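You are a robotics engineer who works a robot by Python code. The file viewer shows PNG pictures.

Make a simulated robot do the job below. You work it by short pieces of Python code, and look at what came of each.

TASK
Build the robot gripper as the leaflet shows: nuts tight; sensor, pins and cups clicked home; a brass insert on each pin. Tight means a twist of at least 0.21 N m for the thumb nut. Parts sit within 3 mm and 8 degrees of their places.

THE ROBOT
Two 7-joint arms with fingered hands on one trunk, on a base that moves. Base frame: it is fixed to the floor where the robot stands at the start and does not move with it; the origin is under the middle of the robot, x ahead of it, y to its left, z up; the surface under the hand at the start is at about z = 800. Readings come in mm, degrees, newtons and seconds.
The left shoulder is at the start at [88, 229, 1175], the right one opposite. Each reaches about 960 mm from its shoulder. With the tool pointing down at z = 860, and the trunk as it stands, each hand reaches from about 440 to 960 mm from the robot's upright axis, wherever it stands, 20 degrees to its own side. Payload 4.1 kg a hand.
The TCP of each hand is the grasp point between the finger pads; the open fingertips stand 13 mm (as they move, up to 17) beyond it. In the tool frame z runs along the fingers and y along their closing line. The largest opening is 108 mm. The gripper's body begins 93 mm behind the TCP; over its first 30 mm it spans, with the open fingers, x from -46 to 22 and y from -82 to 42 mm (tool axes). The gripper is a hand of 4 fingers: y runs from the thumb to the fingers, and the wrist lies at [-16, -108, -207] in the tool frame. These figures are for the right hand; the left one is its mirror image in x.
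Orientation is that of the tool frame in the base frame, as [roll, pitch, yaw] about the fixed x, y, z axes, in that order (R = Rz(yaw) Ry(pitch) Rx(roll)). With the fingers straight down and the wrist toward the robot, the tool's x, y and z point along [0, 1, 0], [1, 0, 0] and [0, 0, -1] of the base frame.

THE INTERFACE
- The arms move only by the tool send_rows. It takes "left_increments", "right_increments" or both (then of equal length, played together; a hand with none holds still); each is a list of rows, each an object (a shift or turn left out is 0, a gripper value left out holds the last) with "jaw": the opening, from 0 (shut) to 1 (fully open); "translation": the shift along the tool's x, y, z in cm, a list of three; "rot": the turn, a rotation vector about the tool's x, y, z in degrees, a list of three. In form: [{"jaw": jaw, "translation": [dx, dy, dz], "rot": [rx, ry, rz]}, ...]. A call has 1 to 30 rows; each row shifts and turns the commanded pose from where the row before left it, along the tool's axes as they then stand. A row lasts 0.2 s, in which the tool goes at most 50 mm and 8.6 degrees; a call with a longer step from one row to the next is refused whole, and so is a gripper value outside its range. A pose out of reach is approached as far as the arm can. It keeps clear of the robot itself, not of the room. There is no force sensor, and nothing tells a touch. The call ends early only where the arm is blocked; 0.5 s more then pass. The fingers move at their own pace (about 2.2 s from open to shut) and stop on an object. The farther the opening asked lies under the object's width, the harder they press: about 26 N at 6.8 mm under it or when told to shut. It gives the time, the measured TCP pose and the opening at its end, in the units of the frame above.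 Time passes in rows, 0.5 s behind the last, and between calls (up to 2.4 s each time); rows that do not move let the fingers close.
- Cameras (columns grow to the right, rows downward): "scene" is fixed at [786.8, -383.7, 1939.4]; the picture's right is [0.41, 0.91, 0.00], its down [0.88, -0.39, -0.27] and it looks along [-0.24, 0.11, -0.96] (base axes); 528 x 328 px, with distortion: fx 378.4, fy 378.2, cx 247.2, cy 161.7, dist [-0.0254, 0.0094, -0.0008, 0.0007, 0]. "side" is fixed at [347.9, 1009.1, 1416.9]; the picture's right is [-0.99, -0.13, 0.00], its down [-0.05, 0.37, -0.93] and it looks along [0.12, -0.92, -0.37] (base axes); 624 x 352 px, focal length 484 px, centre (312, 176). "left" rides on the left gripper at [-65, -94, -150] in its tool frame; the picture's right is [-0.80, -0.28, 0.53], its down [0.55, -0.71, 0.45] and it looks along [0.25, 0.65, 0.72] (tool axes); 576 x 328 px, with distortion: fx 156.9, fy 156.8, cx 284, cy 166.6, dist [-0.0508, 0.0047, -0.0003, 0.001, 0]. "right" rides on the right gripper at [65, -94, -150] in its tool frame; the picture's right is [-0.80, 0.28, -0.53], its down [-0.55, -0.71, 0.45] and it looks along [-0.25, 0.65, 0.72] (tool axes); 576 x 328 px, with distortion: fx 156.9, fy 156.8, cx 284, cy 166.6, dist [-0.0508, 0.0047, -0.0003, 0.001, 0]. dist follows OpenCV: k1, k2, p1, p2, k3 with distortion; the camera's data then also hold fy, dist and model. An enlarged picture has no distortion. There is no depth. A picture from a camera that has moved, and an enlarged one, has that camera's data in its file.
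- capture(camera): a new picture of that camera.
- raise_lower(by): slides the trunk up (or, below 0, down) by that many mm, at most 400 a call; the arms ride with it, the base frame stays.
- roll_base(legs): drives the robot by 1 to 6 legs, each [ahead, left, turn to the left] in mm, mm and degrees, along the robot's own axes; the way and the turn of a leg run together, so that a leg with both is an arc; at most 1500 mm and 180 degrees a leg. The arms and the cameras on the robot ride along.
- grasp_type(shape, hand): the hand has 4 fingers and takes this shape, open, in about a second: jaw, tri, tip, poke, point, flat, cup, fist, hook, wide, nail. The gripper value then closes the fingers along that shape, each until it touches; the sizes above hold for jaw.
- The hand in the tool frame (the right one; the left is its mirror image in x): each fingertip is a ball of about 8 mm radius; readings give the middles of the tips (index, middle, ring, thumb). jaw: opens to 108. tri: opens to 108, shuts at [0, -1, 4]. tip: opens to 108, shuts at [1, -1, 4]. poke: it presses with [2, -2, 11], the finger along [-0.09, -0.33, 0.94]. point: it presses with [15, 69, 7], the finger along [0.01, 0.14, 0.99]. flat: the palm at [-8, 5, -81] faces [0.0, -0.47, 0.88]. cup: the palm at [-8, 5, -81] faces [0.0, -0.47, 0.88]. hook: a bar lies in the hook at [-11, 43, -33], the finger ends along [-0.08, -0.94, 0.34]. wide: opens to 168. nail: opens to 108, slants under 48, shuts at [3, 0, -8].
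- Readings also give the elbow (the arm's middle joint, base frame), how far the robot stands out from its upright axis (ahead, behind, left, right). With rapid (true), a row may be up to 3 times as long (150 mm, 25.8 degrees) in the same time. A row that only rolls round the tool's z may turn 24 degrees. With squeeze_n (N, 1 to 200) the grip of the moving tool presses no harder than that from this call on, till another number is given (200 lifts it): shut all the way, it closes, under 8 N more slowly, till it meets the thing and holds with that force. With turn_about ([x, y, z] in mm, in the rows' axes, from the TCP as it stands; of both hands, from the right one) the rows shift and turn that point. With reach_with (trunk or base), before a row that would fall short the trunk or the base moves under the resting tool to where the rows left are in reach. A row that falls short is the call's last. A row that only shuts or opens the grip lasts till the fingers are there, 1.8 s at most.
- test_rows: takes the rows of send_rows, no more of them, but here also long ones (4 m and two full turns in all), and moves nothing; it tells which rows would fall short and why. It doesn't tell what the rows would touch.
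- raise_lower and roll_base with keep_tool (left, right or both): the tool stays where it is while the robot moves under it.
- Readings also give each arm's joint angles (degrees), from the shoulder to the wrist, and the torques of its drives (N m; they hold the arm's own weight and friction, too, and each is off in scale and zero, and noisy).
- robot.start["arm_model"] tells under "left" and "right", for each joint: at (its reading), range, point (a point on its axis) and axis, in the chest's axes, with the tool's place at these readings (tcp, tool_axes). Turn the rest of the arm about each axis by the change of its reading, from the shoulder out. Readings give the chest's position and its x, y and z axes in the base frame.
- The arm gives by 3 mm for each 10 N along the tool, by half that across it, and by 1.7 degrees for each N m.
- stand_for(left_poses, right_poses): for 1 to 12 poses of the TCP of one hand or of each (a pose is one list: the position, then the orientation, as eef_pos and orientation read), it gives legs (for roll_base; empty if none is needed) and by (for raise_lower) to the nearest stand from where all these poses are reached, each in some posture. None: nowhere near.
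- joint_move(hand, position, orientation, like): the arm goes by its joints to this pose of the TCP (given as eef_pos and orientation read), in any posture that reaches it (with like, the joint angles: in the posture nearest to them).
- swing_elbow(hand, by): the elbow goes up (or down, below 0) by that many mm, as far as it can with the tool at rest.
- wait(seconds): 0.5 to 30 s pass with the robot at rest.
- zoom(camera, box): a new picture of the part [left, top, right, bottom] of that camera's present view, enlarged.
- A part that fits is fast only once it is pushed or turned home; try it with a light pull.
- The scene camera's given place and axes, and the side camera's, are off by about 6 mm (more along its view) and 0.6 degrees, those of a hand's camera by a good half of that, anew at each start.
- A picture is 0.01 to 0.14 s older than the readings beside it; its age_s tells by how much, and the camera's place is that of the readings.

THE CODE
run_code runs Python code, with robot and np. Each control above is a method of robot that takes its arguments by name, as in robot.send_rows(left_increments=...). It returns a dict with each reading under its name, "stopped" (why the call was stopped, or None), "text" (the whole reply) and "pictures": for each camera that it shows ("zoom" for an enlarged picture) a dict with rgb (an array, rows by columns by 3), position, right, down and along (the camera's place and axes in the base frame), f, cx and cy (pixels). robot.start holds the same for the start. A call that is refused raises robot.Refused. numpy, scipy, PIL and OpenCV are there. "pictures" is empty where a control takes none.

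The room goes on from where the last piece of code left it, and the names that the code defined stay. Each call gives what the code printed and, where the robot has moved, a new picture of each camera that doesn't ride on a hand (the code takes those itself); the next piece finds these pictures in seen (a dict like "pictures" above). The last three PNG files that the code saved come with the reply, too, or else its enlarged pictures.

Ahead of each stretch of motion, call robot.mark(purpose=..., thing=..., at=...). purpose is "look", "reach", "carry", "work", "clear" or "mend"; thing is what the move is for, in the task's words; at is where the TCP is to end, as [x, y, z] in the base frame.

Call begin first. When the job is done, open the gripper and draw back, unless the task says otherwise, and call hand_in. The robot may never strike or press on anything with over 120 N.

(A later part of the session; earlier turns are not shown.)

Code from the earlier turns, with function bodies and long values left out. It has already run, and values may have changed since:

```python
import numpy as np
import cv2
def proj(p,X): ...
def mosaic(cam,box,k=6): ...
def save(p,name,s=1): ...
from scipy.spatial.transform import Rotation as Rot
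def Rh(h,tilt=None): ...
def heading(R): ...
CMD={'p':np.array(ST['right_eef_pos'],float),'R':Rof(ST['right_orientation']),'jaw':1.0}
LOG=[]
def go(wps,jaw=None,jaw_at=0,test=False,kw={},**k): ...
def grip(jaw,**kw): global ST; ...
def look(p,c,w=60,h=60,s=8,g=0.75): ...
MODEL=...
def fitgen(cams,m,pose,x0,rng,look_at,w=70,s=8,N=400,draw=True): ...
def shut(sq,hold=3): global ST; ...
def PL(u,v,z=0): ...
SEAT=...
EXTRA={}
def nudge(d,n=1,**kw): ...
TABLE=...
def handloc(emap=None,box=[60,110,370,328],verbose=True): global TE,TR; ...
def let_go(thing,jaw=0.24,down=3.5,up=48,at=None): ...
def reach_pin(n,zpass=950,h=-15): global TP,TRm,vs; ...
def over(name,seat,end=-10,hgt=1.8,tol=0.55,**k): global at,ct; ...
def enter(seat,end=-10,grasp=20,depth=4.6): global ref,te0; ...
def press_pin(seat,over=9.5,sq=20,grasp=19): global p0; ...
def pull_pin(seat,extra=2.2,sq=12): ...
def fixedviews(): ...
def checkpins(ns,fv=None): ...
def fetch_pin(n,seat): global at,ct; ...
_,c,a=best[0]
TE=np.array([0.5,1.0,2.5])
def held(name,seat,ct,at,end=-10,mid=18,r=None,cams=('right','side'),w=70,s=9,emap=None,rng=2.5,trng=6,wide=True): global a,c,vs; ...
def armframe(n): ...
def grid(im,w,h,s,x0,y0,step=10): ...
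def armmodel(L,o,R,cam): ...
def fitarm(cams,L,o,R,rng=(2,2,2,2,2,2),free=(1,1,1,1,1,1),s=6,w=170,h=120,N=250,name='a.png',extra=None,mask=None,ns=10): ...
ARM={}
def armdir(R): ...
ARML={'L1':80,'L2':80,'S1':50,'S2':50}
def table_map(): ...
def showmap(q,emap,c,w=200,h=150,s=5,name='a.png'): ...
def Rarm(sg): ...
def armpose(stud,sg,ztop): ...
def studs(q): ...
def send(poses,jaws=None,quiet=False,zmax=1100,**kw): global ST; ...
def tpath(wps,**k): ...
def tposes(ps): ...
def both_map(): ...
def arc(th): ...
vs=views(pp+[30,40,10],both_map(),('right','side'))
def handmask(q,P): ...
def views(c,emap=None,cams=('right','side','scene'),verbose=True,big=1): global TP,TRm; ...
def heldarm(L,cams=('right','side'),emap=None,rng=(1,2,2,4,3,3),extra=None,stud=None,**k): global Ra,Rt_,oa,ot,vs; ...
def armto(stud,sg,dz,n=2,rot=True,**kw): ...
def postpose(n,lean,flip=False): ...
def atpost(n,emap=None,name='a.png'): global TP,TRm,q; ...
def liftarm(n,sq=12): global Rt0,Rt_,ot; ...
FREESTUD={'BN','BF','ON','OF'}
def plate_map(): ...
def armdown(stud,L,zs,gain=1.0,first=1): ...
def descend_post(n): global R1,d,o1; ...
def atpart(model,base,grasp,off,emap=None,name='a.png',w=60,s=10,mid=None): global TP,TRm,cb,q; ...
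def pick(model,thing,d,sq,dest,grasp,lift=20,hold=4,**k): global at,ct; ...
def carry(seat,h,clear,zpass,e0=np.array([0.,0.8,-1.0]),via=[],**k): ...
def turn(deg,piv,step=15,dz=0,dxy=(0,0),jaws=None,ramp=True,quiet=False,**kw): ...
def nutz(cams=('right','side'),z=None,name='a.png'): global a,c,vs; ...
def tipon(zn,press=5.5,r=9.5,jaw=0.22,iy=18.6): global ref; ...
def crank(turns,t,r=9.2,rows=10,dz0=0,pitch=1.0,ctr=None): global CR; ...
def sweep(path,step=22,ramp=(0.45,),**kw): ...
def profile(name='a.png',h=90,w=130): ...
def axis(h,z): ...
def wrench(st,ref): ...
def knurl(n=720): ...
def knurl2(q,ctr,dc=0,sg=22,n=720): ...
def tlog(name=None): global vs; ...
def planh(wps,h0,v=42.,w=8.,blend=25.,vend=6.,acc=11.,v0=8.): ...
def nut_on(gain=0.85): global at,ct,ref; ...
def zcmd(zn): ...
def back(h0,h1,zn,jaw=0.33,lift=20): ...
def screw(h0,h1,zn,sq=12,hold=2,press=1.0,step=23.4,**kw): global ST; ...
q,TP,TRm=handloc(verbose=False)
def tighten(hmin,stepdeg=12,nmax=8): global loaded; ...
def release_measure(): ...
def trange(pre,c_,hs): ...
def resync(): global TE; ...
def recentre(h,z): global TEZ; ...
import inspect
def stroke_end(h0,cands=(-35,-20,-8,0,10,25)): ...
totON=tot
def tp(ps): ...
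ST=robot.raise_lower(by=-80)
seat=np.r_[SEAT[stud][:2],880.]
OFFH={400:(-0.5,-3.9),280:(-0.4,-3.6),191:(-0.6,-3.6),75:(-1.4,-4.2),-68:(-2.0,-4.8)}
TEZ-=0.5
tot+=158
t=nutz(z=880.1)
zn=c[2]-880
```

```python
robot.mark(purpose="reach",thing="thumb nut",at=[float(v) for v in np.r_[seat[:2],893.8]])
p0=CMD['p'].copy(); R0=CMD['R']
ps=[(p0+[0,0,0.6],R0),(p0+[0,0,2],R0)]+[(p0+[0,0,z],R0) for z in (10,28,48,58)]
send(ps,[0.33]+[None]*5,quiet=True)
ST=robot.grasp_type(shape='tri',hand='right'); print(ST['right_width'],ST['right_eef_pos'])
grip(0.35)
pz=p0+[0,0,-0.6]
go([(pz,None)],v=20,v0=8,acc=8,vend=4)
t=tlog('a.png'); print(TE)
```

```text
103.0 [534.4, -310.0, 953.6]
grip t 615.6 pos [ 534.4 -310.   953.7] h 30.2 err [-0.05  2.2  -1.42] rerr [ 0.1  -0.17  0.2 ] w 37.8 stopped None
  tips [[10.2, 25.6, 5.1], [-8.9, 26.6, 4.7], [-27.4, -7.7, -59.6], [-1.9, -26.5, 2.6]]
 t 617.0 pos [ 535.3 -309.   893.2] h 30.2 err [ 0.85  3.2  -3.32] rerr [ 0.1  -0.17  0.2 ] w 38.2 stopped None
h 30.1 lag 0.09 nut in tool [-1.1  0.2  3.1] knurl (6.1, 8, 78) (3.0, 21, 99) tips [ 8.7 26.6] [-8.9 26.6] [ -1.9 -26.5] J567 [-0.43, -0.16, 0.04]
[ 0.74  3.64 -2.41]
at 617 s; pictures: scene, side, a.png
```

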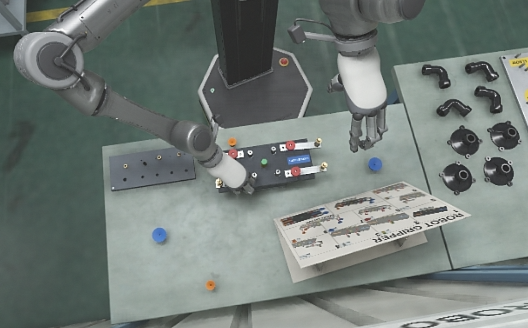

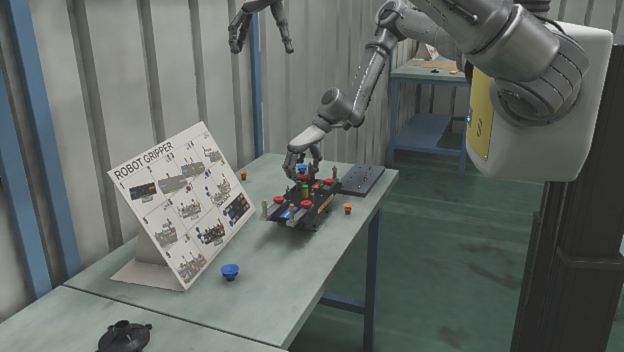

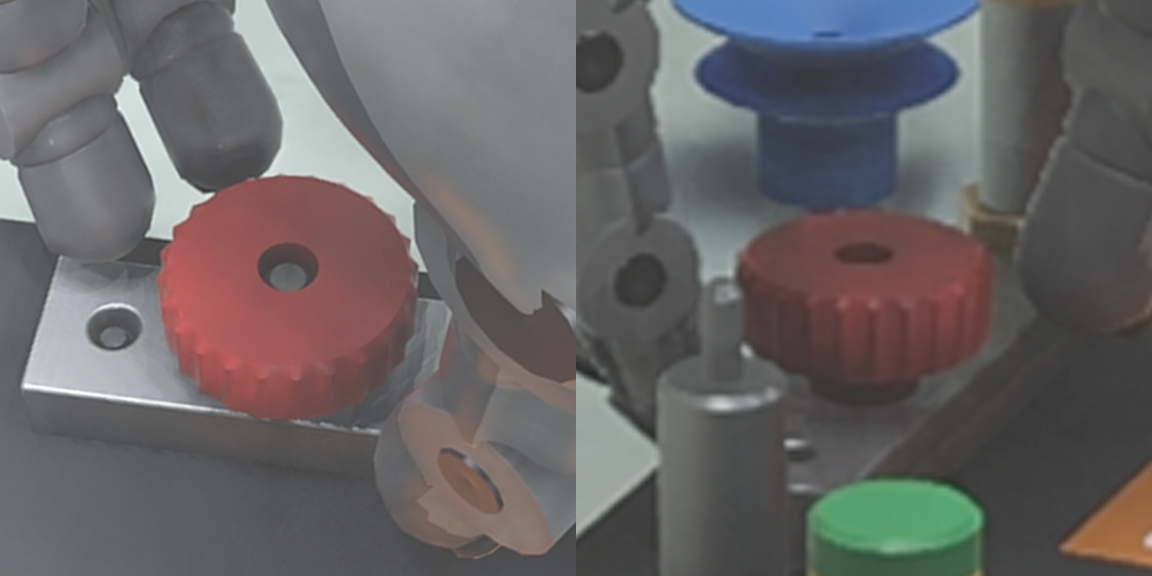

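```python
PIV=np.array([0,-1.,0])
robot.mark(purpose="work",thing="thumb nut",at=[float(v) for v in np.r_[seat[:2],893.8]])
nudge(TRm@((t-PIV)*[1,1,0])*0.9,quiet=True)
shut(200,hold=2); t=tlog(); unl=ST
turn(-36,PIV,step=9,quiet=True)
lagL=tighten(-55,stepdeg=12,nmax=5); print(wrench(ST,unl))
```

```text
shut t 619.1 pos [ 536.7 -309.4  894. ] h 30.2 err [ 0.83  3.12 -2.52] rerr [ 0.15 -0.26  0.2 ] w 18.0 stopped None
  tips [[9.7, 13.8, 5.2], [-10.0, 15.1, 3.8], [-27.1, -7.7, -64.3], [-1.0, -20.2, 3.0]]
h 30.1 lag 0.09 nut in tool [-0.7 -1.5  2.9] knurl (6.6, 7, 73) (2.9, 23, 80) tips [ 9.7 13.8] [-10.   15.1] [ -1.  -20.2] J567 [-0.18, -0.14, -0.15]
h -5.6 lag 0.42 nut in tool [-0.7 -2.   3.3] knurl (5.9, 11, 72) (0.5, 15, 101) tips [ 9.7 13.8] [-9.4 14.9] [ -1.  -20.2] J567 [-0.9, -0.85, -0.04]
h -17.7 lag 0.32 nut in tool [-0.6 -2.3  3.1] knurl (10.2, 16, 72) (4.7, 13, 87) tips [10.2 13.2] [-8.7 13.7] [ -1.  -20.2] J567 [-1.01, -1.3, -0.05]
h -29.6 lag 0.40 nut in tool [-0.8 -2.4  3. ] knurl (14.5, 23, 72) (8.8, 10, 76) tips [ 9.1 13.3] [-8.7 14.3] [ -1.  -20.2] J567 [-1.04, -1.03, 0.08]
h -41.2 lag 0.77 nut in tool [-0.9 -2.5  3. ] knurl (4.8, 26, 73) (13.6, 6, 54) tips [ 9.1 13.3] [-8.7 14.3] [ -1.  -20.2] J567 [-0.88, -1.43, 0.11]
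h -53.2 lag 0.82 nut in tool [-1.2 -2.5  3.2] knurl (8.4, 33, 72) (6.6, 9, 23) tips [ 9.1 13.3] [-9.8 13.1] [ -1.  -20.2] J567 [-1.04, -1.93, 0.25]
[-3.34  0.15  4.51 -1.23 -1.37 -0.32]
at 624 s; pictures: scene, side, a.png
```

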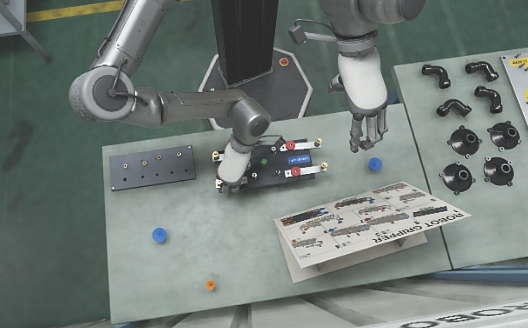

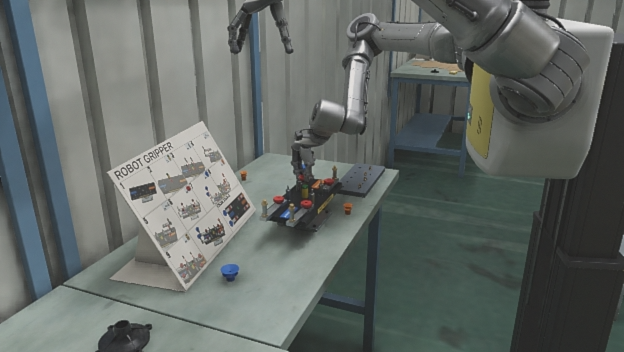

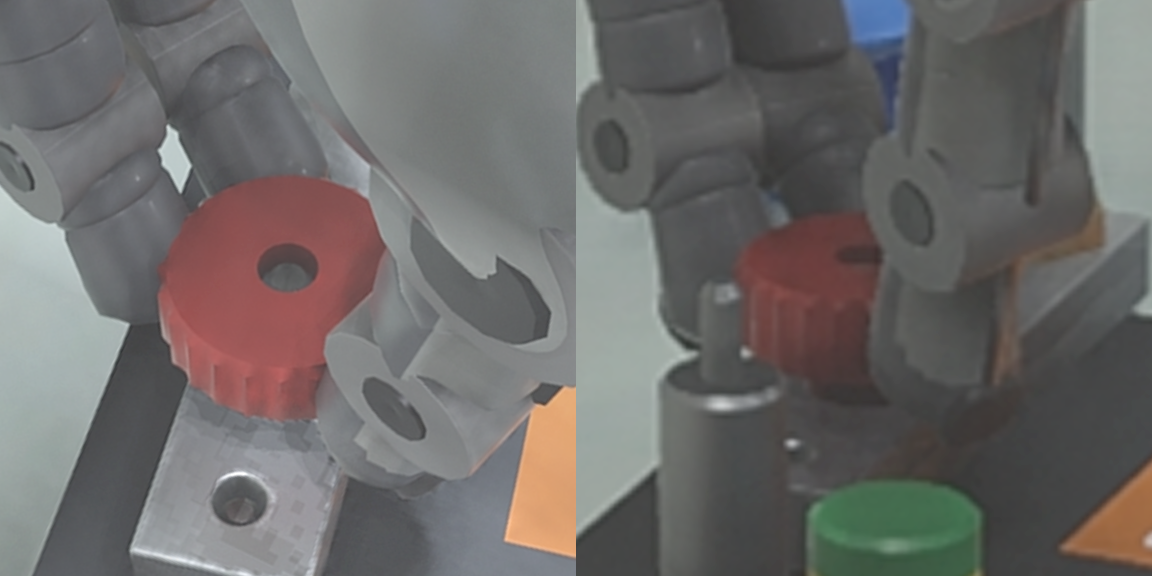

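```python
release_measure()
```

```text
h -53.5 lag 0.46 nut in tool [-0.3 -2.4  3.3] knurl (9.3, 31, 78) (6.5, 7, 32) tips [10.  25.3] [-9.4 24.9] [ -2.2 -25.7] J567 [-1.16, -0.89, -0.01]
wrench [-0.3  -0.6   1.04 -0.67 -0.19 -0.53] lag change 0.3642241702423255
[16.71, 8.12, 4.79, 1.26, -1.04, -1.93, 0.25] [16.32, 6.98, 5.18, 2.14, -1.16, -0.89, -0.01]
at 626 s; pictures: scene, side, b.png
```

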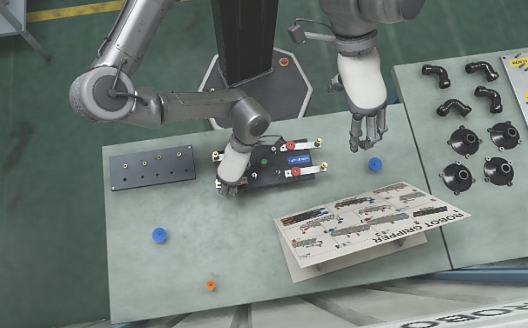

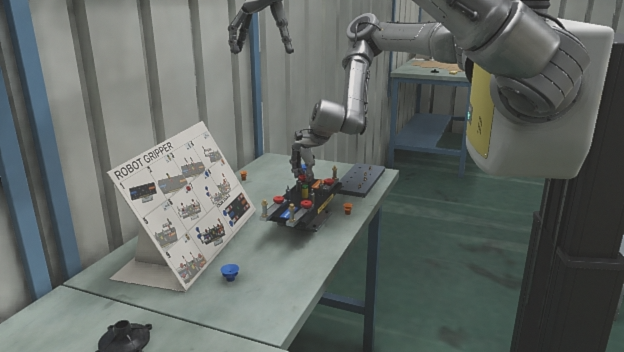

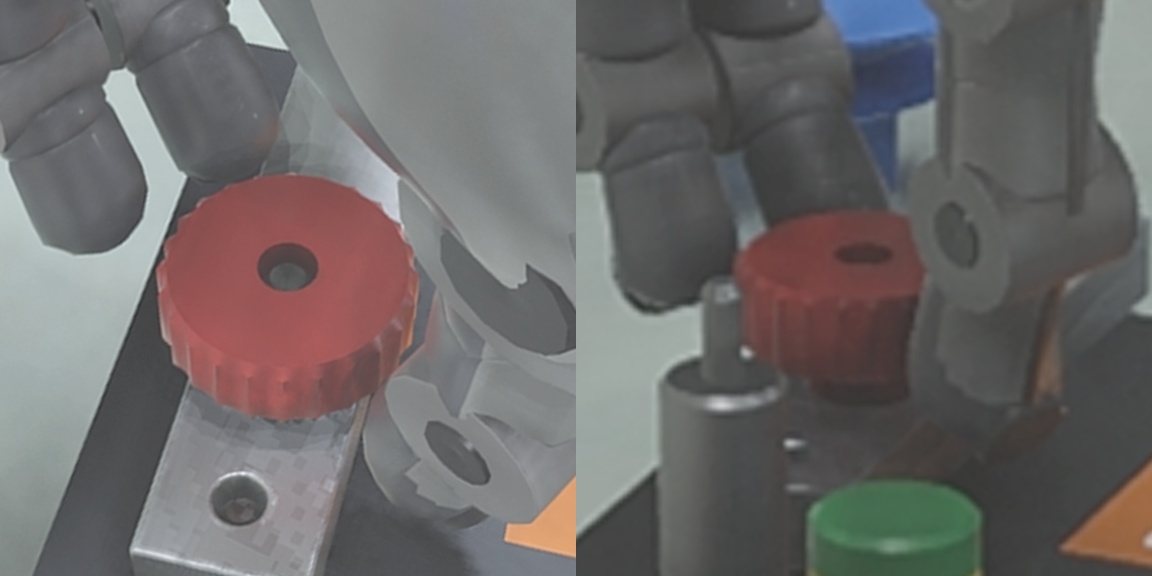

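```python
turn(44,PIV,step=20,quiet=True); t=tlog()
nudge(TRm@((t-PIV)*[1,1,0])*0.8,quiet=True) if np.linalg.norm((t-PIV)[:2])>1.0 else None
shut(200,hold=2); t=tlog(); unl=ST
turn(-16,PIV,step=8,ramp=False,quiet=True)
lagL=tighten(-55,stepdeg=12,nmax=3); print(wrench(ST,unl))
```

```text
h -9.7 lag 0.29 nut in tool [ 0.5 -2.7  3.8] knurl (8.1, 9, 78) (3.5, 14, 105) tips [10.  25.3] [-9.4 24.9] [ -2.2 -25.7] J567 [-1.13, -0.4, 0.03]
shut t 630.0 pos [ 536.8 -309.7  892. ] h -10.0 err [ 2.11  2.86 -4.51] rerr [ 0.06 -0.21 -0.  ] w 16.7 stopped None
  tips [[10.4, 15.3, 3.7], [-7.8, 14.7, 4.0], [-26.4, -7.6, -67.9], [-1.1, -18.9, 3.4]]
h -10.0 lag 0.03 nut in tool [ 0.5 -1.3  2.5] knurl (9.5, 5, 74) (3.6, 15, 102) tips [10.4 15.3] [-7.8 14.7] [ -1.1 -18.9] J567 [-1.74, -0.6, 0.13]
h -24.9 lag 1.06 nut in tool [ 0.6 -1.3  2.8] knurl (3.6, 18, 74) (13.6, 12, 89) tips [11.1 14.9] [-7.8 14.7] [ -1.1 -18.9] J567 [-1.35, -0.24, 0.38]
[-1.02  1.42  0.55  0.1   0.3  -0.32]
at 631 s; pictures: scene, side, a.png
```

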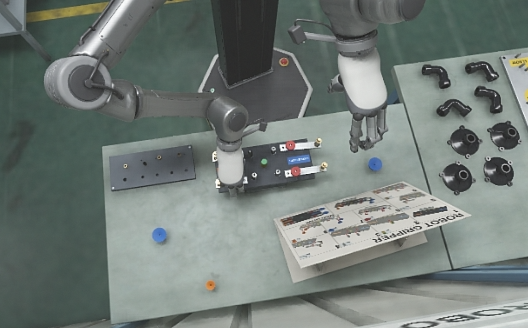

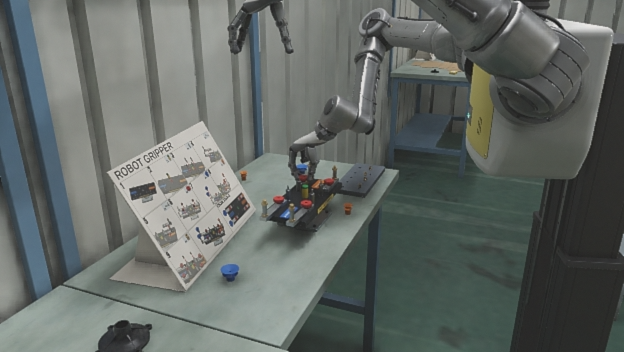

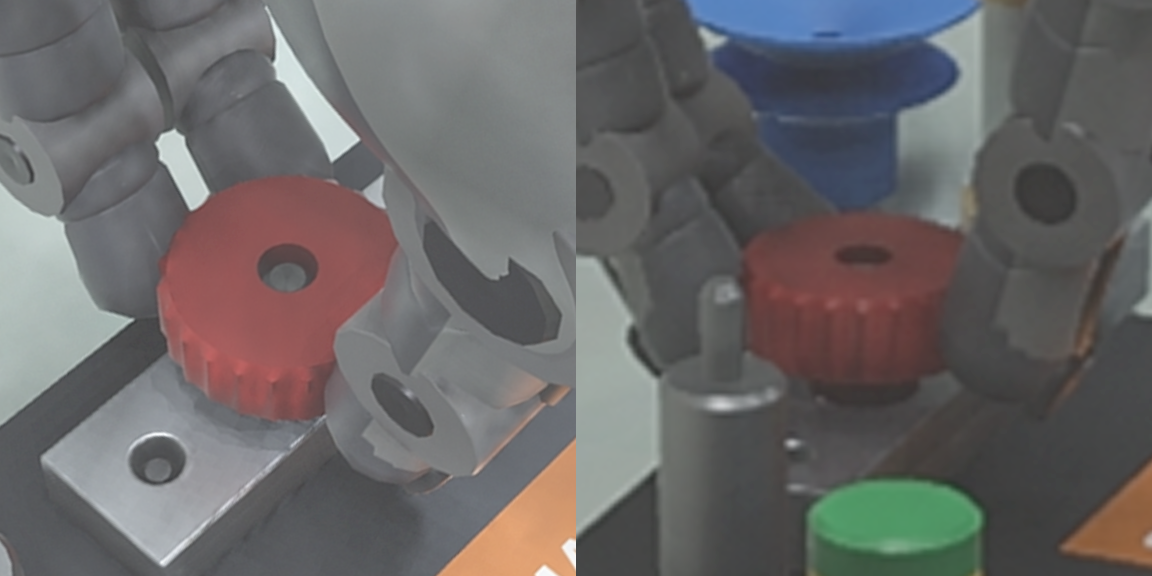

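```python
turn(-10,PIV,step=5,ramp=False,quiet=True); t=tlog('a.png'); loaded=ST; lagL=np.degrees(Rot.from_matrix(TR).as_rotvec())[2]
release_measure()
```

```text
h -34.9 lag 1.12 nut in tool [ 0.7 -1.3  2.7] knurl (13.7, 29, 75) (8.5, 7, 72) tips [11.1 14.9] [-7.8 14.7] [ -1.1 -18.9] J567 [-1.32, -0.37, 0.43]
h -35.9 lag 0.08 nut in tool [ 0.6 -1.3  3.4] knurl (14.9, 21, 78) (9.1, 10, 91) tips [ 9.  25.9] [-9.  25.6] [ -2.5 -25.8] J567 [-1.15, -0.73, 0.02]
wrench [ 0.21  2.66 -0.08 -0.02 -0.17 -0.37] lag change 1.0411164827071555
[15.77, 6.11, 6.02, 2.75, -1.32, -0.37, 0.43] [15.56, 7.03, 4.96, 2.23, -1.15, -0.73, 0.02]
at 634 s; pictures: scene, side, a.png, b.png
```

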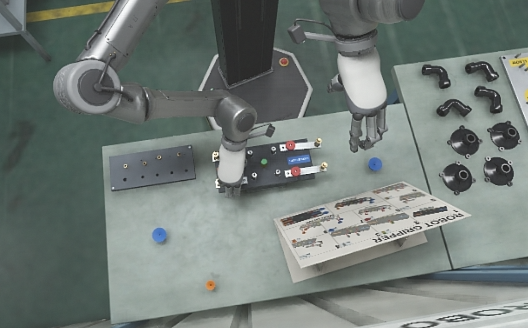

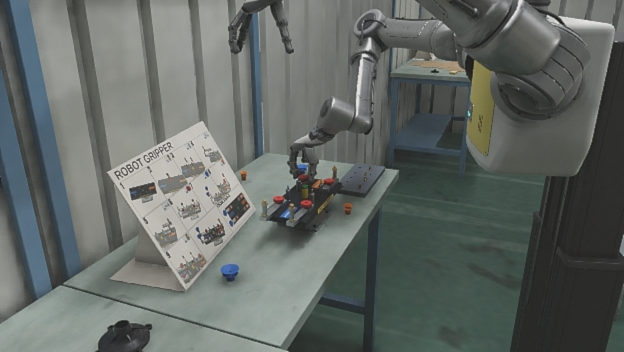

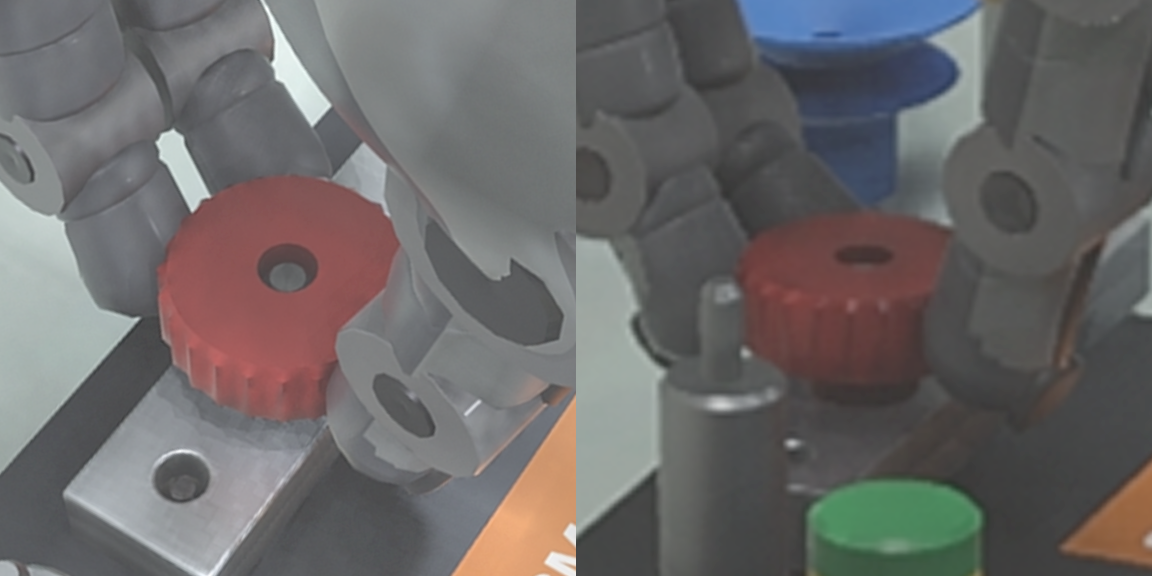

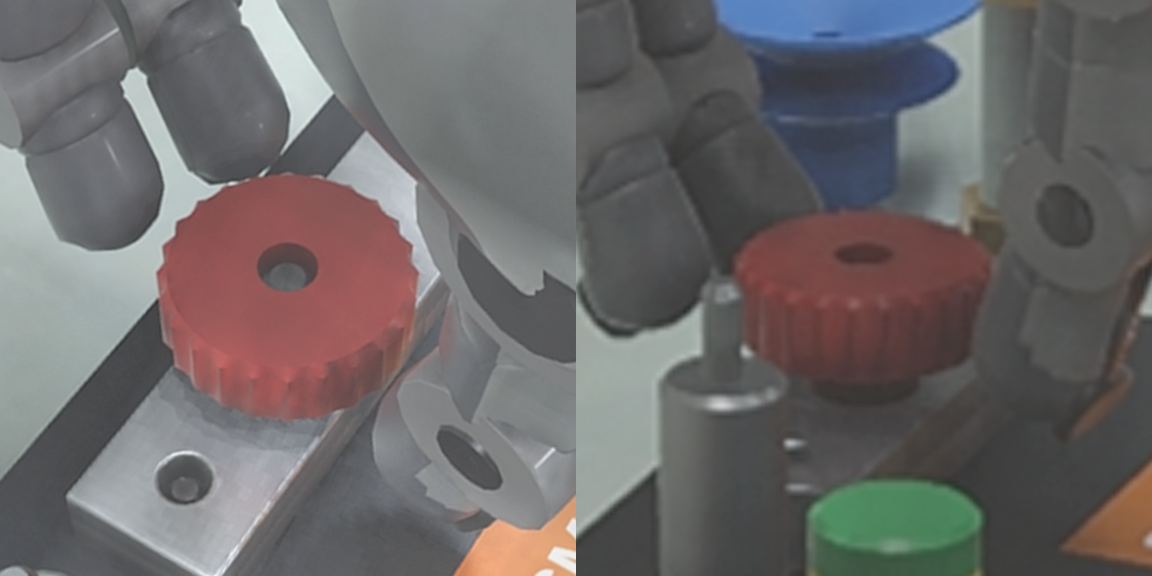

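```python
stud='sON'; top=np.r_[SEAT[stud][:2],893.5]; seat=np.r_[SEAT[stud][:2],880.]; tot=totON
h=30; tg=seat+[0,0,13.8]-Rh(h)@PIV-TE; p0=CMD['p'].copy()
ps=planh([(p0+[0,0,36],-34),(tg+[0,0,36],h),(tg,h)],-36,v=30,w=8.2,blend=[16,16],v0=7,acc=9,vend=4)
ok=tp(ps)
trange([ps[i] for i in np.linspace(0,len(ps)-1,7).round().astype(int)],tg,range(20,-70,-10))
if ok:
    robot.mark(purpose="reach",thing="thumb nut",at=[float(v) for v in np.r_[seat[:2],893.8]])
    send(ps); t=tlog('a.png'); print(TE,ST['right_joint angles'])
```

```text
13 every row is in reach
   20 -> ('ok to', -60) 
 t 636.6 pos [ 459.6 -288.3  893. ] h 30.1 err [ 2.18  2.22 -2.87] rerr [-0.05  0.09  0.1 ] w 36.6 stopped None
h 30.0 lag 0.04 nut in tool [-0.9 -0.6  2.5] knurl (10.1, 7, 77) (4.9, 21, 94) tips [ 9.2 24.8] [-9.  25.6] [ -2.5 -25.8] J567 [-0.66, 0.07, 0.1]
[ 1.29  2.97 -2.33] [71.0, 85.3, -122.0, 131.9, -6.7, -29.4, 93.2]
at 637 s; pictures: scene, side, a.png
```

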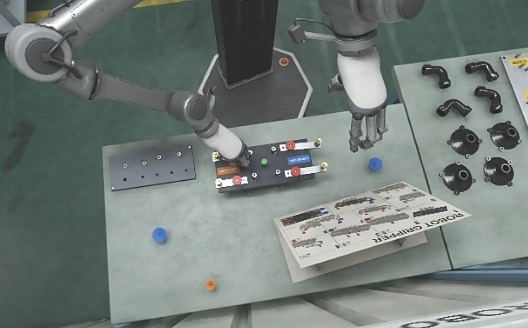

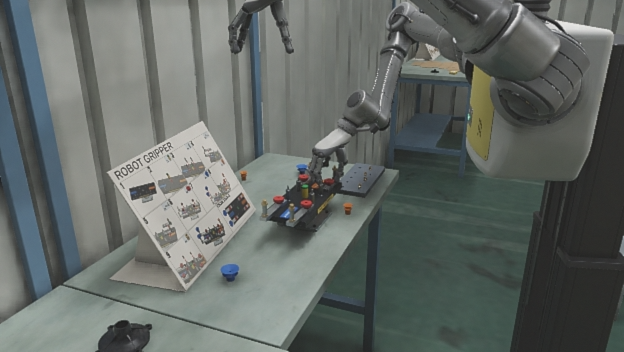

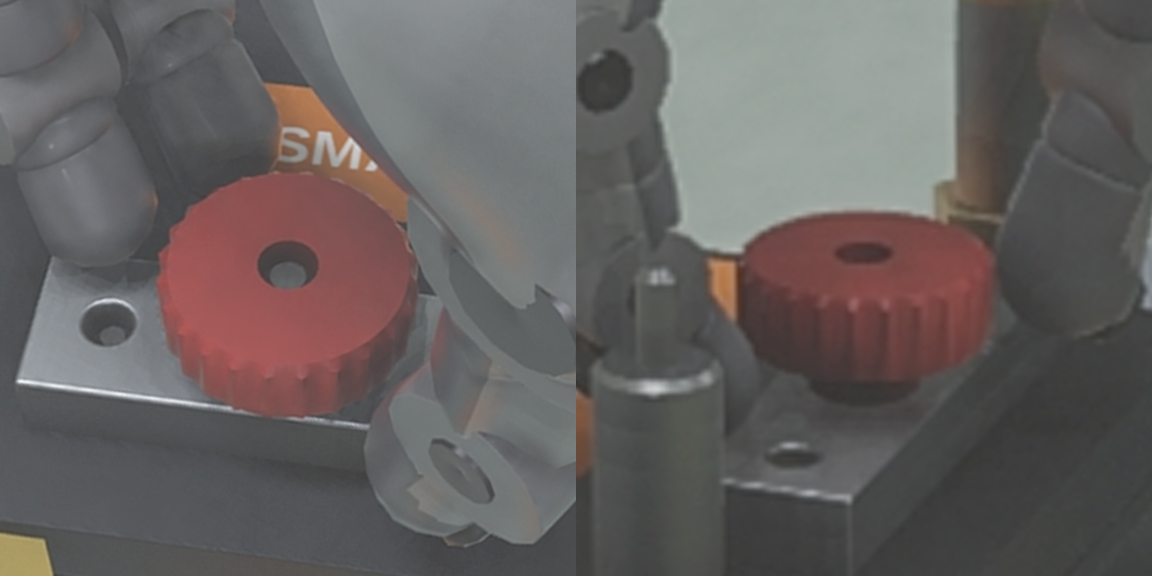

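```python
robot.mark(purpose="work",thing="thumb nut",at=[float(v) for v in np.r_[seat[:2],893.8]])
shut(200,hold=2)
turn(-82,PIV,step=14,quiet=True); t=tlog()
send([(CMD['p'],CMD['R'])]*3,[0.34,None,None],quiet=True)
turn(78,PIV,step=22,quiet=True); t=tlog('a.png')
```

```text
shut t 638.3 pos [ 460.  -288.2  892.9] h 30.0 err [ 2.58  2.32 -2.97] rerr [-0.14  0.04 -0.  ] w 19.0 stopped None
  tips [[9.6, 15.1, 3.5], [-8.7, 15.4, 3.8], [-27.5, -6.3, -66.5], [-0.9, -19.8, 3.5]]
h -51.6 lag 0.43 nut in tool [-0.1 -1.3  2.4] knurl (5.0, 10, 73) (14.4, 9, 41) tips [ 9.6 15.1] [-7.7 15. ] [ -1.3 -19.4] J567 [-1.48, -0.95, 0.1]
h 26.1 lag 0.14 nut in tool [ 0.  -1.1  2.9] knurl (3.2, 10, 77) (12.8, 20, 100) tips [ 9.3 26.7] [-9.5 26.1] [ -1.8 -26.6] J567 [-0.77, -0.05, 0.01]
at 644 s; pictures: scene, side, a.png
```

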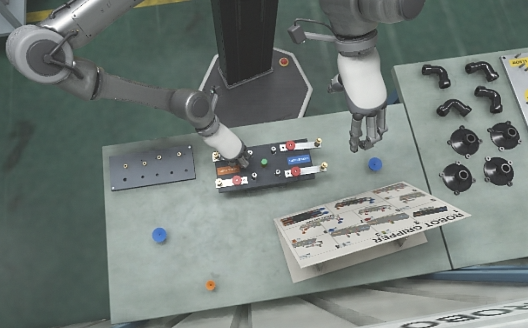

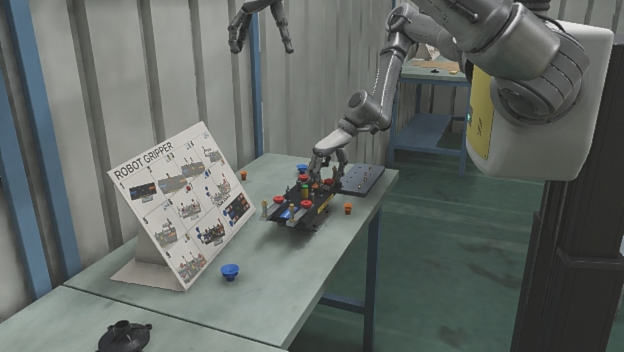

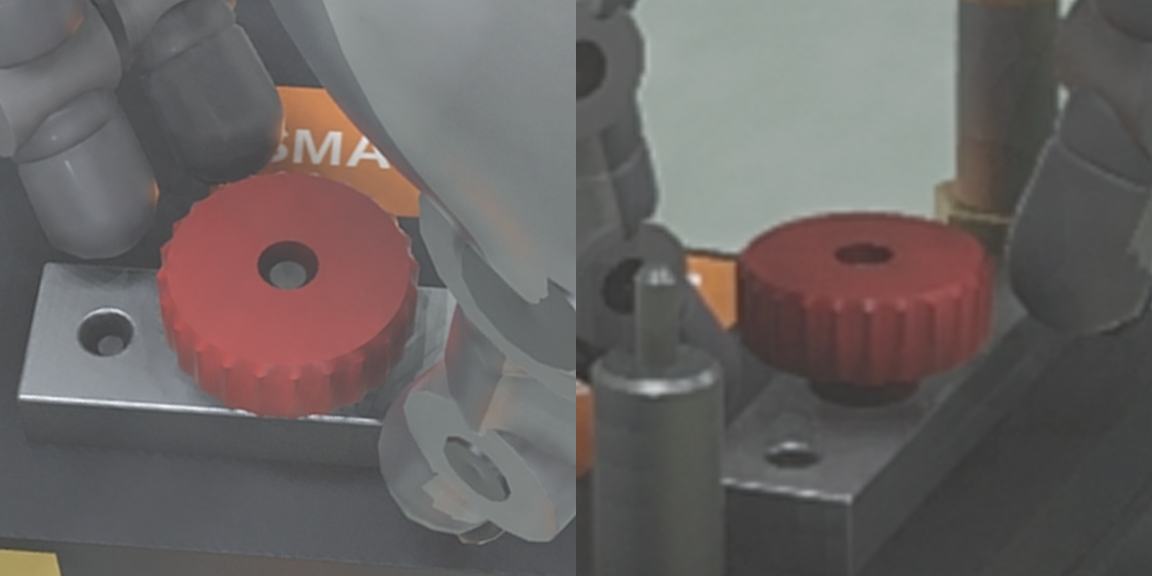

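```python
shut(200,hold=2); t=tlog(); unl=ST
turn(-40,PIV,step=10,quiet=True)
for i in range(4):
    t=tlog('a.png'); lagL=np.degrees(Rot.from_matrix(TR).as_rotvec())[2]; j7=ST['right_joint torques'][6]; loaded=ST
    if abs(t[0])>3.5 or (j7>0.42 and lagL>0.8) or i==3: break
    turn(-12,PIV,step=6,ramp=False,quiet=True)
print(wrench(ST,unl))
```

```text
shut t 645.4 pos [ 458.9 -288.5  893.1] h 26.1 err [ 1.44  2.08 -2.77] rerr [ 0.09 -0.18  0.1 ] w 19.2 stopped None
  tips [[10.4, 14.8, 3.6], [-10.2, 15.7, 4.0], [-27.2, -7.8, -63.4], [-0.9, -19.0, 3.4]]
h 26.0 lag 0.04 nut in tool [-0.5 -1.1  2.8] knurl (2.3, 10, 73) (12.2, 22, 87) tips [10.4 14.8] [-10.2  15.7] [ -0.9 -19. ] J567 [-0.59, 0.01, 0.0]
h -13.5 lag 0.49 nut in tool [-0.4 -0.6  2.9] knurl (14.0, 2, 70) (7.4, 15, 99) tips [10.4 14.8] [-10.6  15.3] [ -1.4 -19. ] J567 [-0.8, -0.57, 0.13]
h -25.4 lag 0.63 nut in tool [-0.2 -0.8  3. ] knurl (4.2, 6, 65) (13.5, 10, 83) tips [10.4 14.9] [-9.7 14.8] [ -1.  -18.5] J567 [-1.29, -0.71, 0.31]
h -37.3 lag 0.68 nut in tool [-0.2 -0.6  2.8] knurl (10.1, 5, 72) (4.4, 7, 71) tips [10.4 14.9] [-9.7 14.8] [ -1.5 -18.6] J567 [-1.24, -0.36, 0.41]
h -49.2 lag 0.83 nut in tool [-0.6 -1.   2.8] knurl (1.0, 9, 72) (11.3, 6, 45) tips [ 9.8 15.5] [-9.7 14.8] [ -1.  -19.5] J567 [-0.96, -1.04, 0.38]
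[-1.41  0.33  4.04 -0.6  -0.48 -0.5 ]
at 650 s; pictures: scene, side, a.png
```

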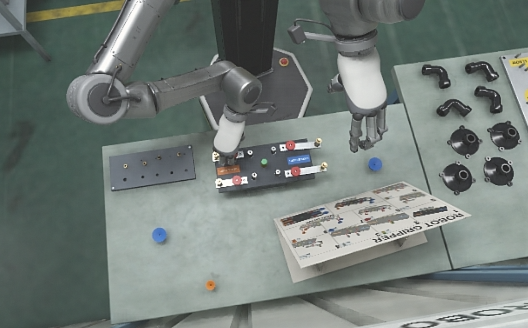

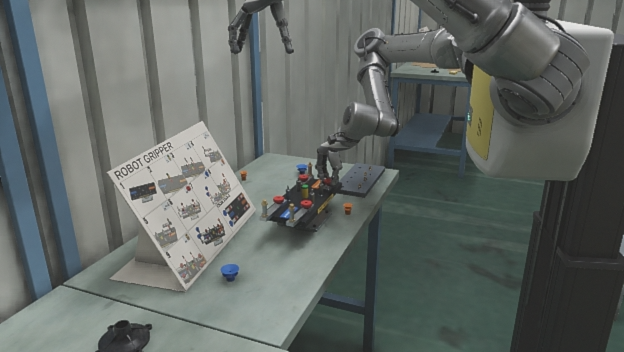

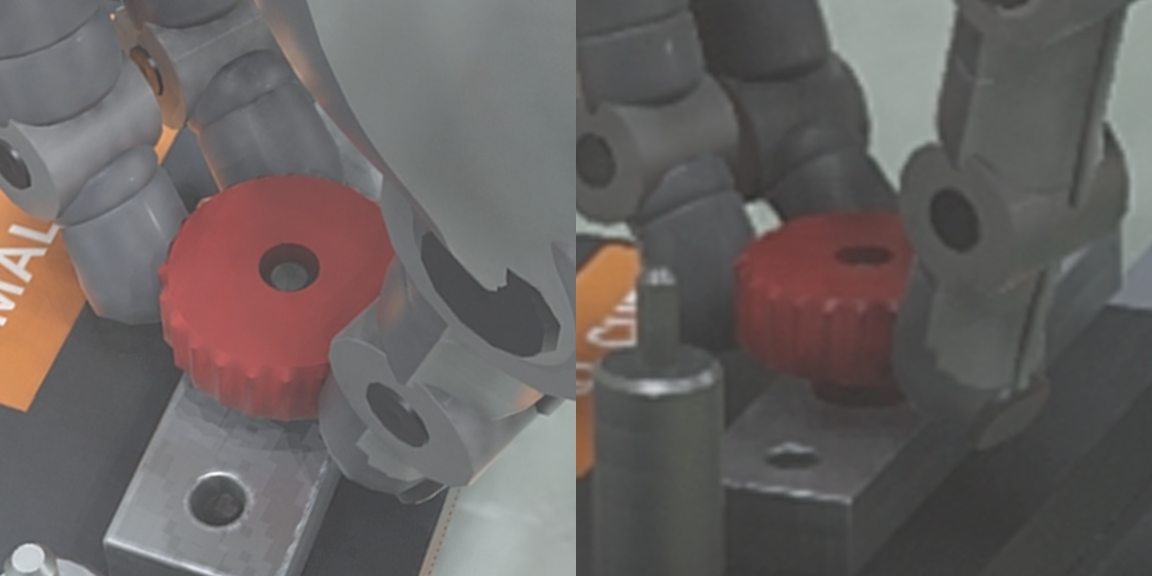

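```python
release_measure()
print(MODEL)
```

```text
h -50.0 lag 0.04 nut in tool [-0.4 -1.3  2.7] knurl (1.3, 9, 78) (10.4, 9, 86) tips [ 9. 26.] [-8.5 26.4] [ -1.6 -26.6] J567 [-1.25, -0.92, 0.0]
wrench [-0.84 -1.42  0.36  0.32 -0.05 -0.35] lag change 0.7941443727559658
[13.85, 8.19, 4.36, 2.95, -0.96, -1.04, 0.38] [14.24, 7.34, 4.59, 3.13, -1.25, -0.92, 0.0]
{'sen': {'seg': [(0, 9, 28.2, 9), (28.2, 9, 33, 9), (-8.5, 4.9, 0, 4.9)], 'circ': [(0, 9, 'f'), (28.2, 9, 'f'), (33.8, 8.2), (33, 9, 'b')]}, 'pin': {'seg': [(0.7, 7, 30.2, 7), (32.5, 2.35, 40.3, 2.35), (-8.5, 3.9, -3, 3.9)], 'circ': [(0.1, 6.95, 'f'), (31, 6.25), (30.15, 7, 'f'), (41.9, 1.4), (41.9, 1.4), (40.4, 2.35, 'f'), (31, 2.35, 'f')]}, 'post': {'seg': [(6, 6, 29, 6), (31, 8, 35, 8), (36, 3.8, 42.3, 3.8)], 'circ': [(35, 8), (31, 8, 'f'), (44, 2.7), (35, 3.8, 'f')]}, 'post50': {'seg': [(6, 6, 29, 6), (31, 8, 35, 8), (36, 3.8, 42.3, 3.8)], 'circ': [(35, 8), (31, 8, 'f'), (44, 2.7), (35, 3.8, 'f')]}, 'post80': {'seg': [(6, 6, 26, 6), (31, 8, 35, 8), (36, 4.85, 42.3, 4.85)], 'circ': [(35, 8, 'f'), (31.1, 8, 'f'), (44, 3.9), (35, 4.85, 'f')]}, 'nut': {'seg': [(6.8, 14.15, 14.8, 14.15)], 'circ': [(16, 3.2), (16, 3.2), (16, 13.3), (6.1, 13.7, 'f')]}}
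at 652 s; pictures: scene, side, b.png
```

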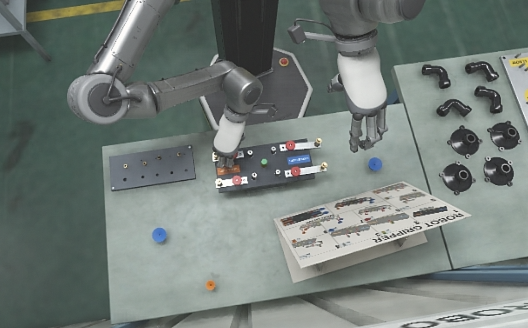

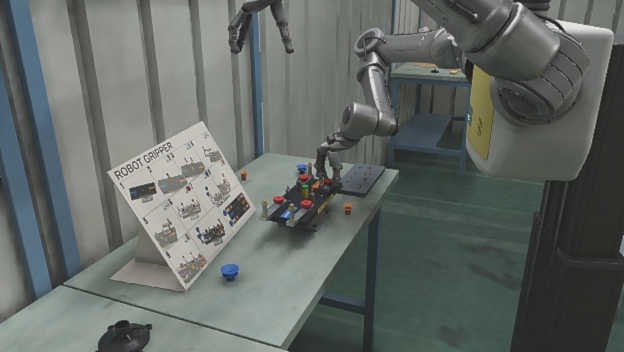

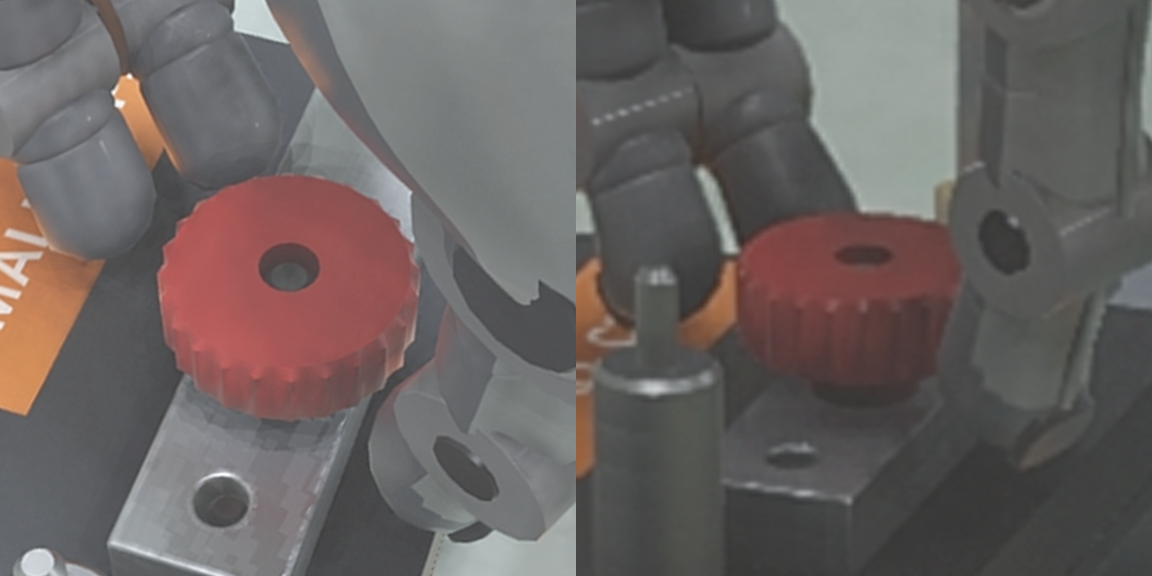

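```python
ims=[]
for n in ('b2r','o1r'):
    c_=np.r_[TABLE[n][0][:2],814]
    v_=views(c_,None,('side',))[0]; q_=look(v_,c_,60,50,10)
    for z in range(800,832,4):
        u=proj(q_,np.r_[c_[:2],z]); cv2.line(q_['rgb'],(int(u[0])-3,int(u[1])),(int(u[0])+3,int(u[1])),(255,255,0),1)
    ims.append(q_['rgb'])
save(np.hstack(ims),'a.png')
m_=mosaic('side',[105,120,260,270]); save(m_['rgb'],'b.png'); print(m_['rgb'].shape)
```

```text
(900, 930, 3)
at 652 s; pictures: a.png, b.png
```

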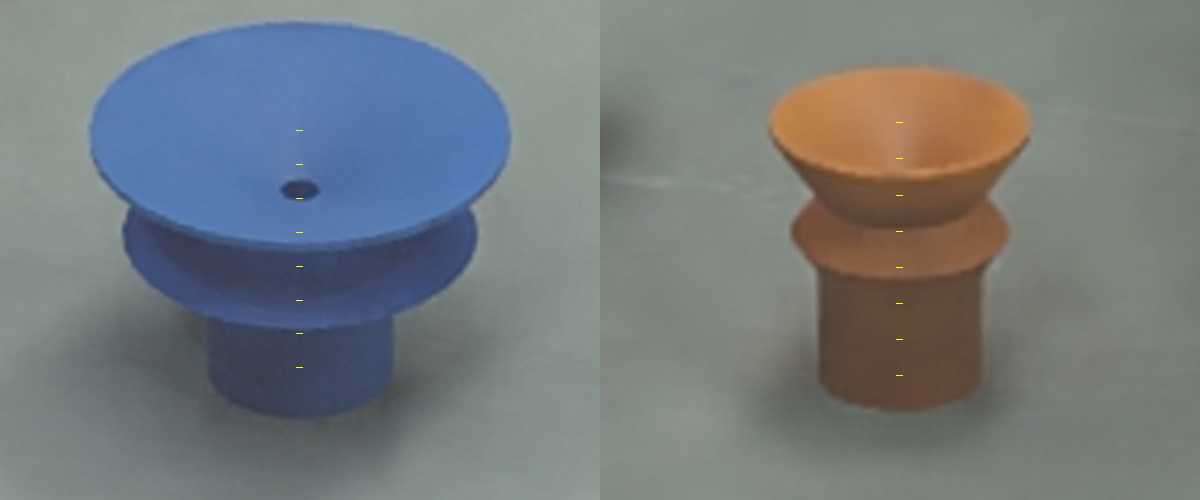

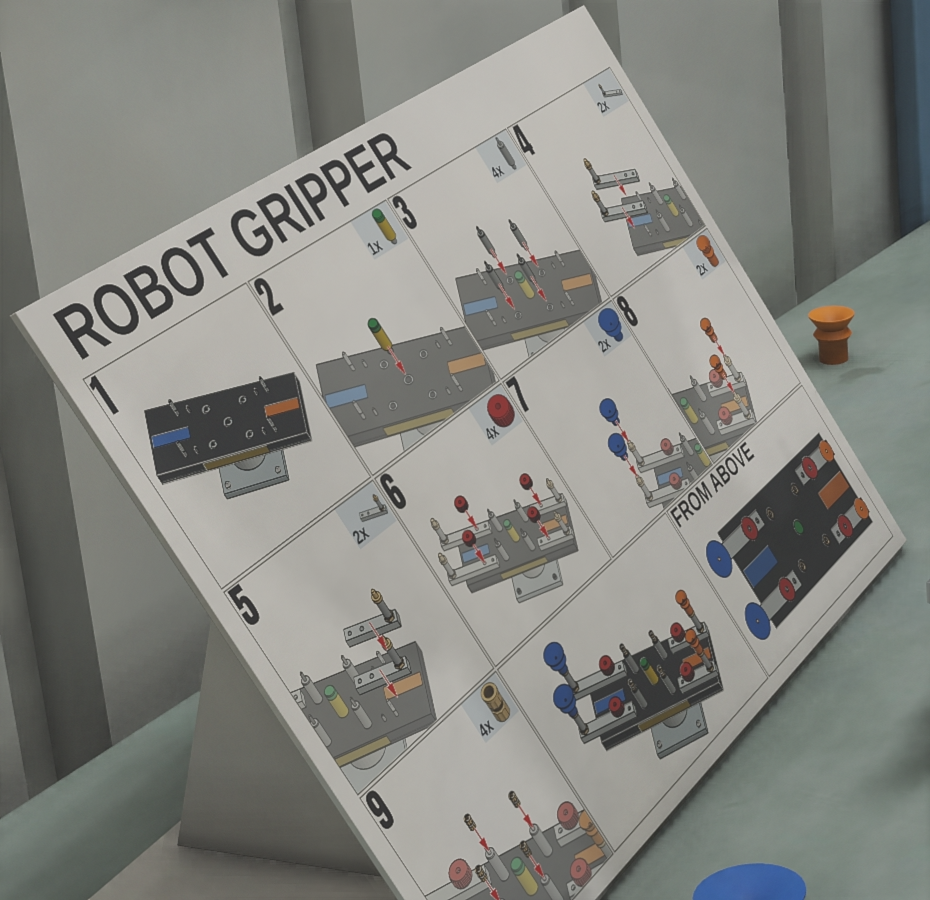

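```python
MODEL['cupB']=dict(seg=[(0.5,9.45,7,9.45)],circ=[(0.1,9.4,'f'),(16,17.9,'f'),(27.9,21),(27.9,21),(21,1.9)])
MODEL['cupO']=dict(seg=[(0.5,8.25,11,8.25),(21.5,9.3,26.5,12.6)],circ=[(0.1,8.2,'f'),(16,11,'f'),(27.9,12.9),(27.9,12.9)])
ims=[]
for n,m in (('b1r','cupB'),('b2r','cupB'),('o1r','cupO'),('o2r','cupO')):
    c_=np.r_[TABLE[n][0][:2],800]
    v_=views(c_+[0,0,14],None,('side','scene'))
    x,cb_,_,qs=fitgen(v_,MODEL[m],lambda x:(c_+[x[0],x[1],0],np.array([0,0,1.])),[0,0],[1.5,1.5],c_+[0,0,14],w=56,s=6,N=40); print(n,x)
    ims.append(np.vstack([q_['rgb'] for q_ in qs]))
save(np.hstack(ims),'a.png')
print(ARM,ARML); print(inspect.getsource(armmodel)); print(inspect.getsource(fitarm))
```

```text
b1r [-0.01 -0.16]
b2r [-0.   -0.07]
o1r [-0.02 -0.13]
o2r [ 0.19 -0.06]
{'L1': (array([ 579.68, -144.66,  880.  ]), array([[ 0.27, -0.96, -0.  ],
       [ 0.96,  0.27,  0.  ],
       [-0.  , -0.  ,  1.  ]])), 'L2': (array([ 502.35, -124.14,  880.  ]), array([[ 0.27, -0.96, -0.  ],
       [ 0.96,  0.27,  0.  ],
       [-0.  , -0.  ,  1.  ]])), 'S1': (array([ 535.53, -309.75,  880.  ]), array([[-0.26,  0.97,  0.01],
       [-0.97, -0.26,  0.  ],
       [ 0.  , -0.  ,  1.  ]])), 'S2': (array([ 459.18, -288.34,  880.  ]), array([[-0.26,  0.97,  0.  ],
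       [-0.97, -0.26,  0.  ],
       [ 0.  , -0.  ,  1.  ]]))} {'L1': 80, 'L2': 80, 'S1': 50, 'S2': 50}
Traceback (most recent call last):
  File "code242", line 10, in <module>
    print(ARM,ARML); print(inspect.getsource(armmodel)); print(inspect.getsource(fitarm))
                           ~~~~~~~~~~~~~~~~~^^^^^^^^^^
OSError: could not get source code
at 652 s; pictures: a.png
```

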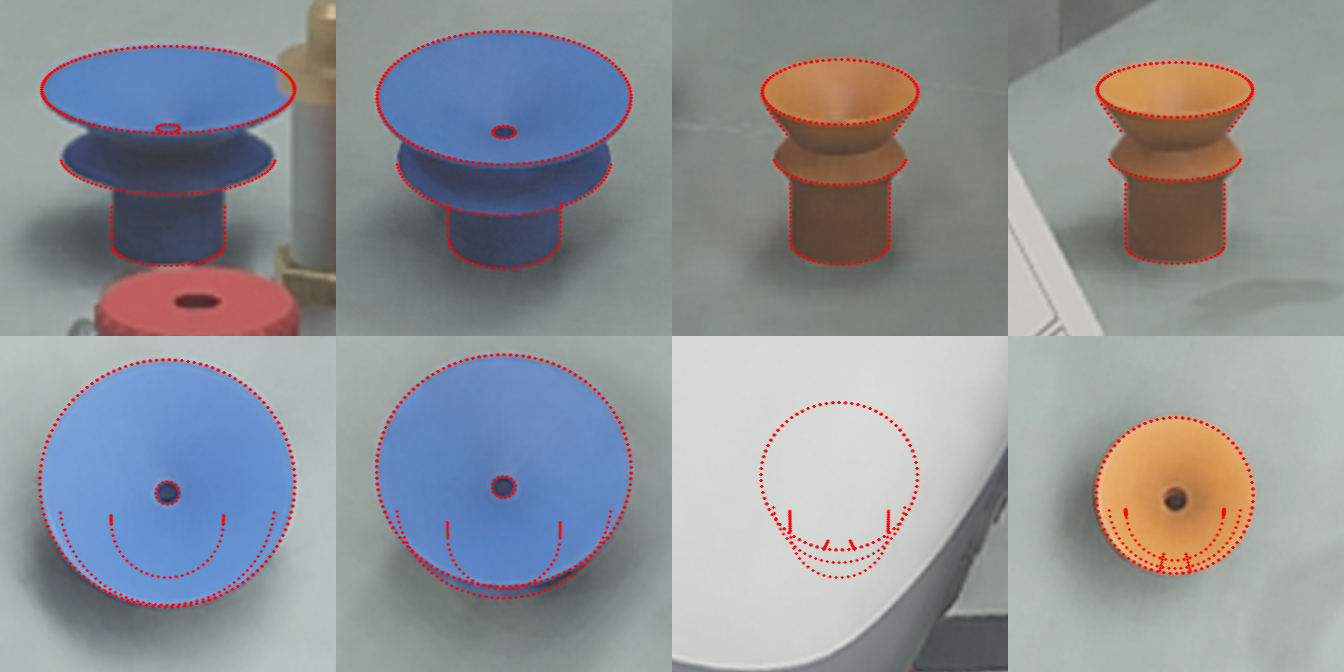

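```python
MODEL['cupO']['seg']=[(0.5,8.25,11,8.25),(21.5,8.9,26.5,12.4)]
POST={}
def fitpost(k,cams=('side','scene'),extra=[]):
    o,R_=ARM[k]; b=o+R_[:,0]*ARML[k]; b[2]=880
    v_=views(b+[0,0,25],None,cams)+extra
    x,cb_,_,qs=fitgen(v_,MODEL['post%d'%ARML[k]],lambda x:(b+[x[0],x[1],0],np.array([0,0,1.])),[0,0],[2,2],b+[0,0,28],w=50,s=7,N=80)
    print(k,cb_,'shift',x); POST[k]=cb_+[0,0,35]; return np.vstack([q_['rgb'] for q_ in qs])
save(np.hstack([fitpost(k) for k in ('L1','L2','S1','S2')]),'a.png')
print([PL(165,40,45),PL(165,-40,45),PL(-135,40,45),PL(-135,-40,45)])
b1=np.r_[TABLE['b1r'][0][:2],800.]; COFF=np.array([0,-1.,4.])
h=-30; p0=CMD['p'].copy(); hov=b1+[0,0,19+32]-Rh(h)@COFF-TE
ps=planh([(np.r_[p0[:2],962],-50),(np.r_[500,-390,960],-44),(np.r_[hov[:2],900],h),(hov,h)],-50,v=46,w=8.2,blend=[25,60,30],v0=8,acc=11,vend=6); tp(ps+[(hov-[0,0,32],Rh(h))])
```

```text
L1 [600.18 -67.39 880.  ] shift [-1.01  0.22]
L2 [528.32 -48.7  880.  ] shift [ 4.74 -1.68]
S1 [ 523.33 -357.93  880.  ] shift [0.88 0.08]
S2 [ 446.15 -336.52  880.  ] shift [-0.08  0.12]
[array([600.75, -67.97, 915.05]), array([523.49, -47.21, 915.05]), array([ 522.93, -357.7 ,  915.05]), array([ 445.67, -336.95,  915.05])]
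14 right hand would fall short: row 3 (row 3: joint 4, 6 at its end (1 is at the shoulder); short by 17.0 mm and 0.0 degrees; another posture of the arm reaches the last pose; with reach_with the robot looks for a place from which the rows are in reach)
at 652 s; pictures: scene, side, a.png
```

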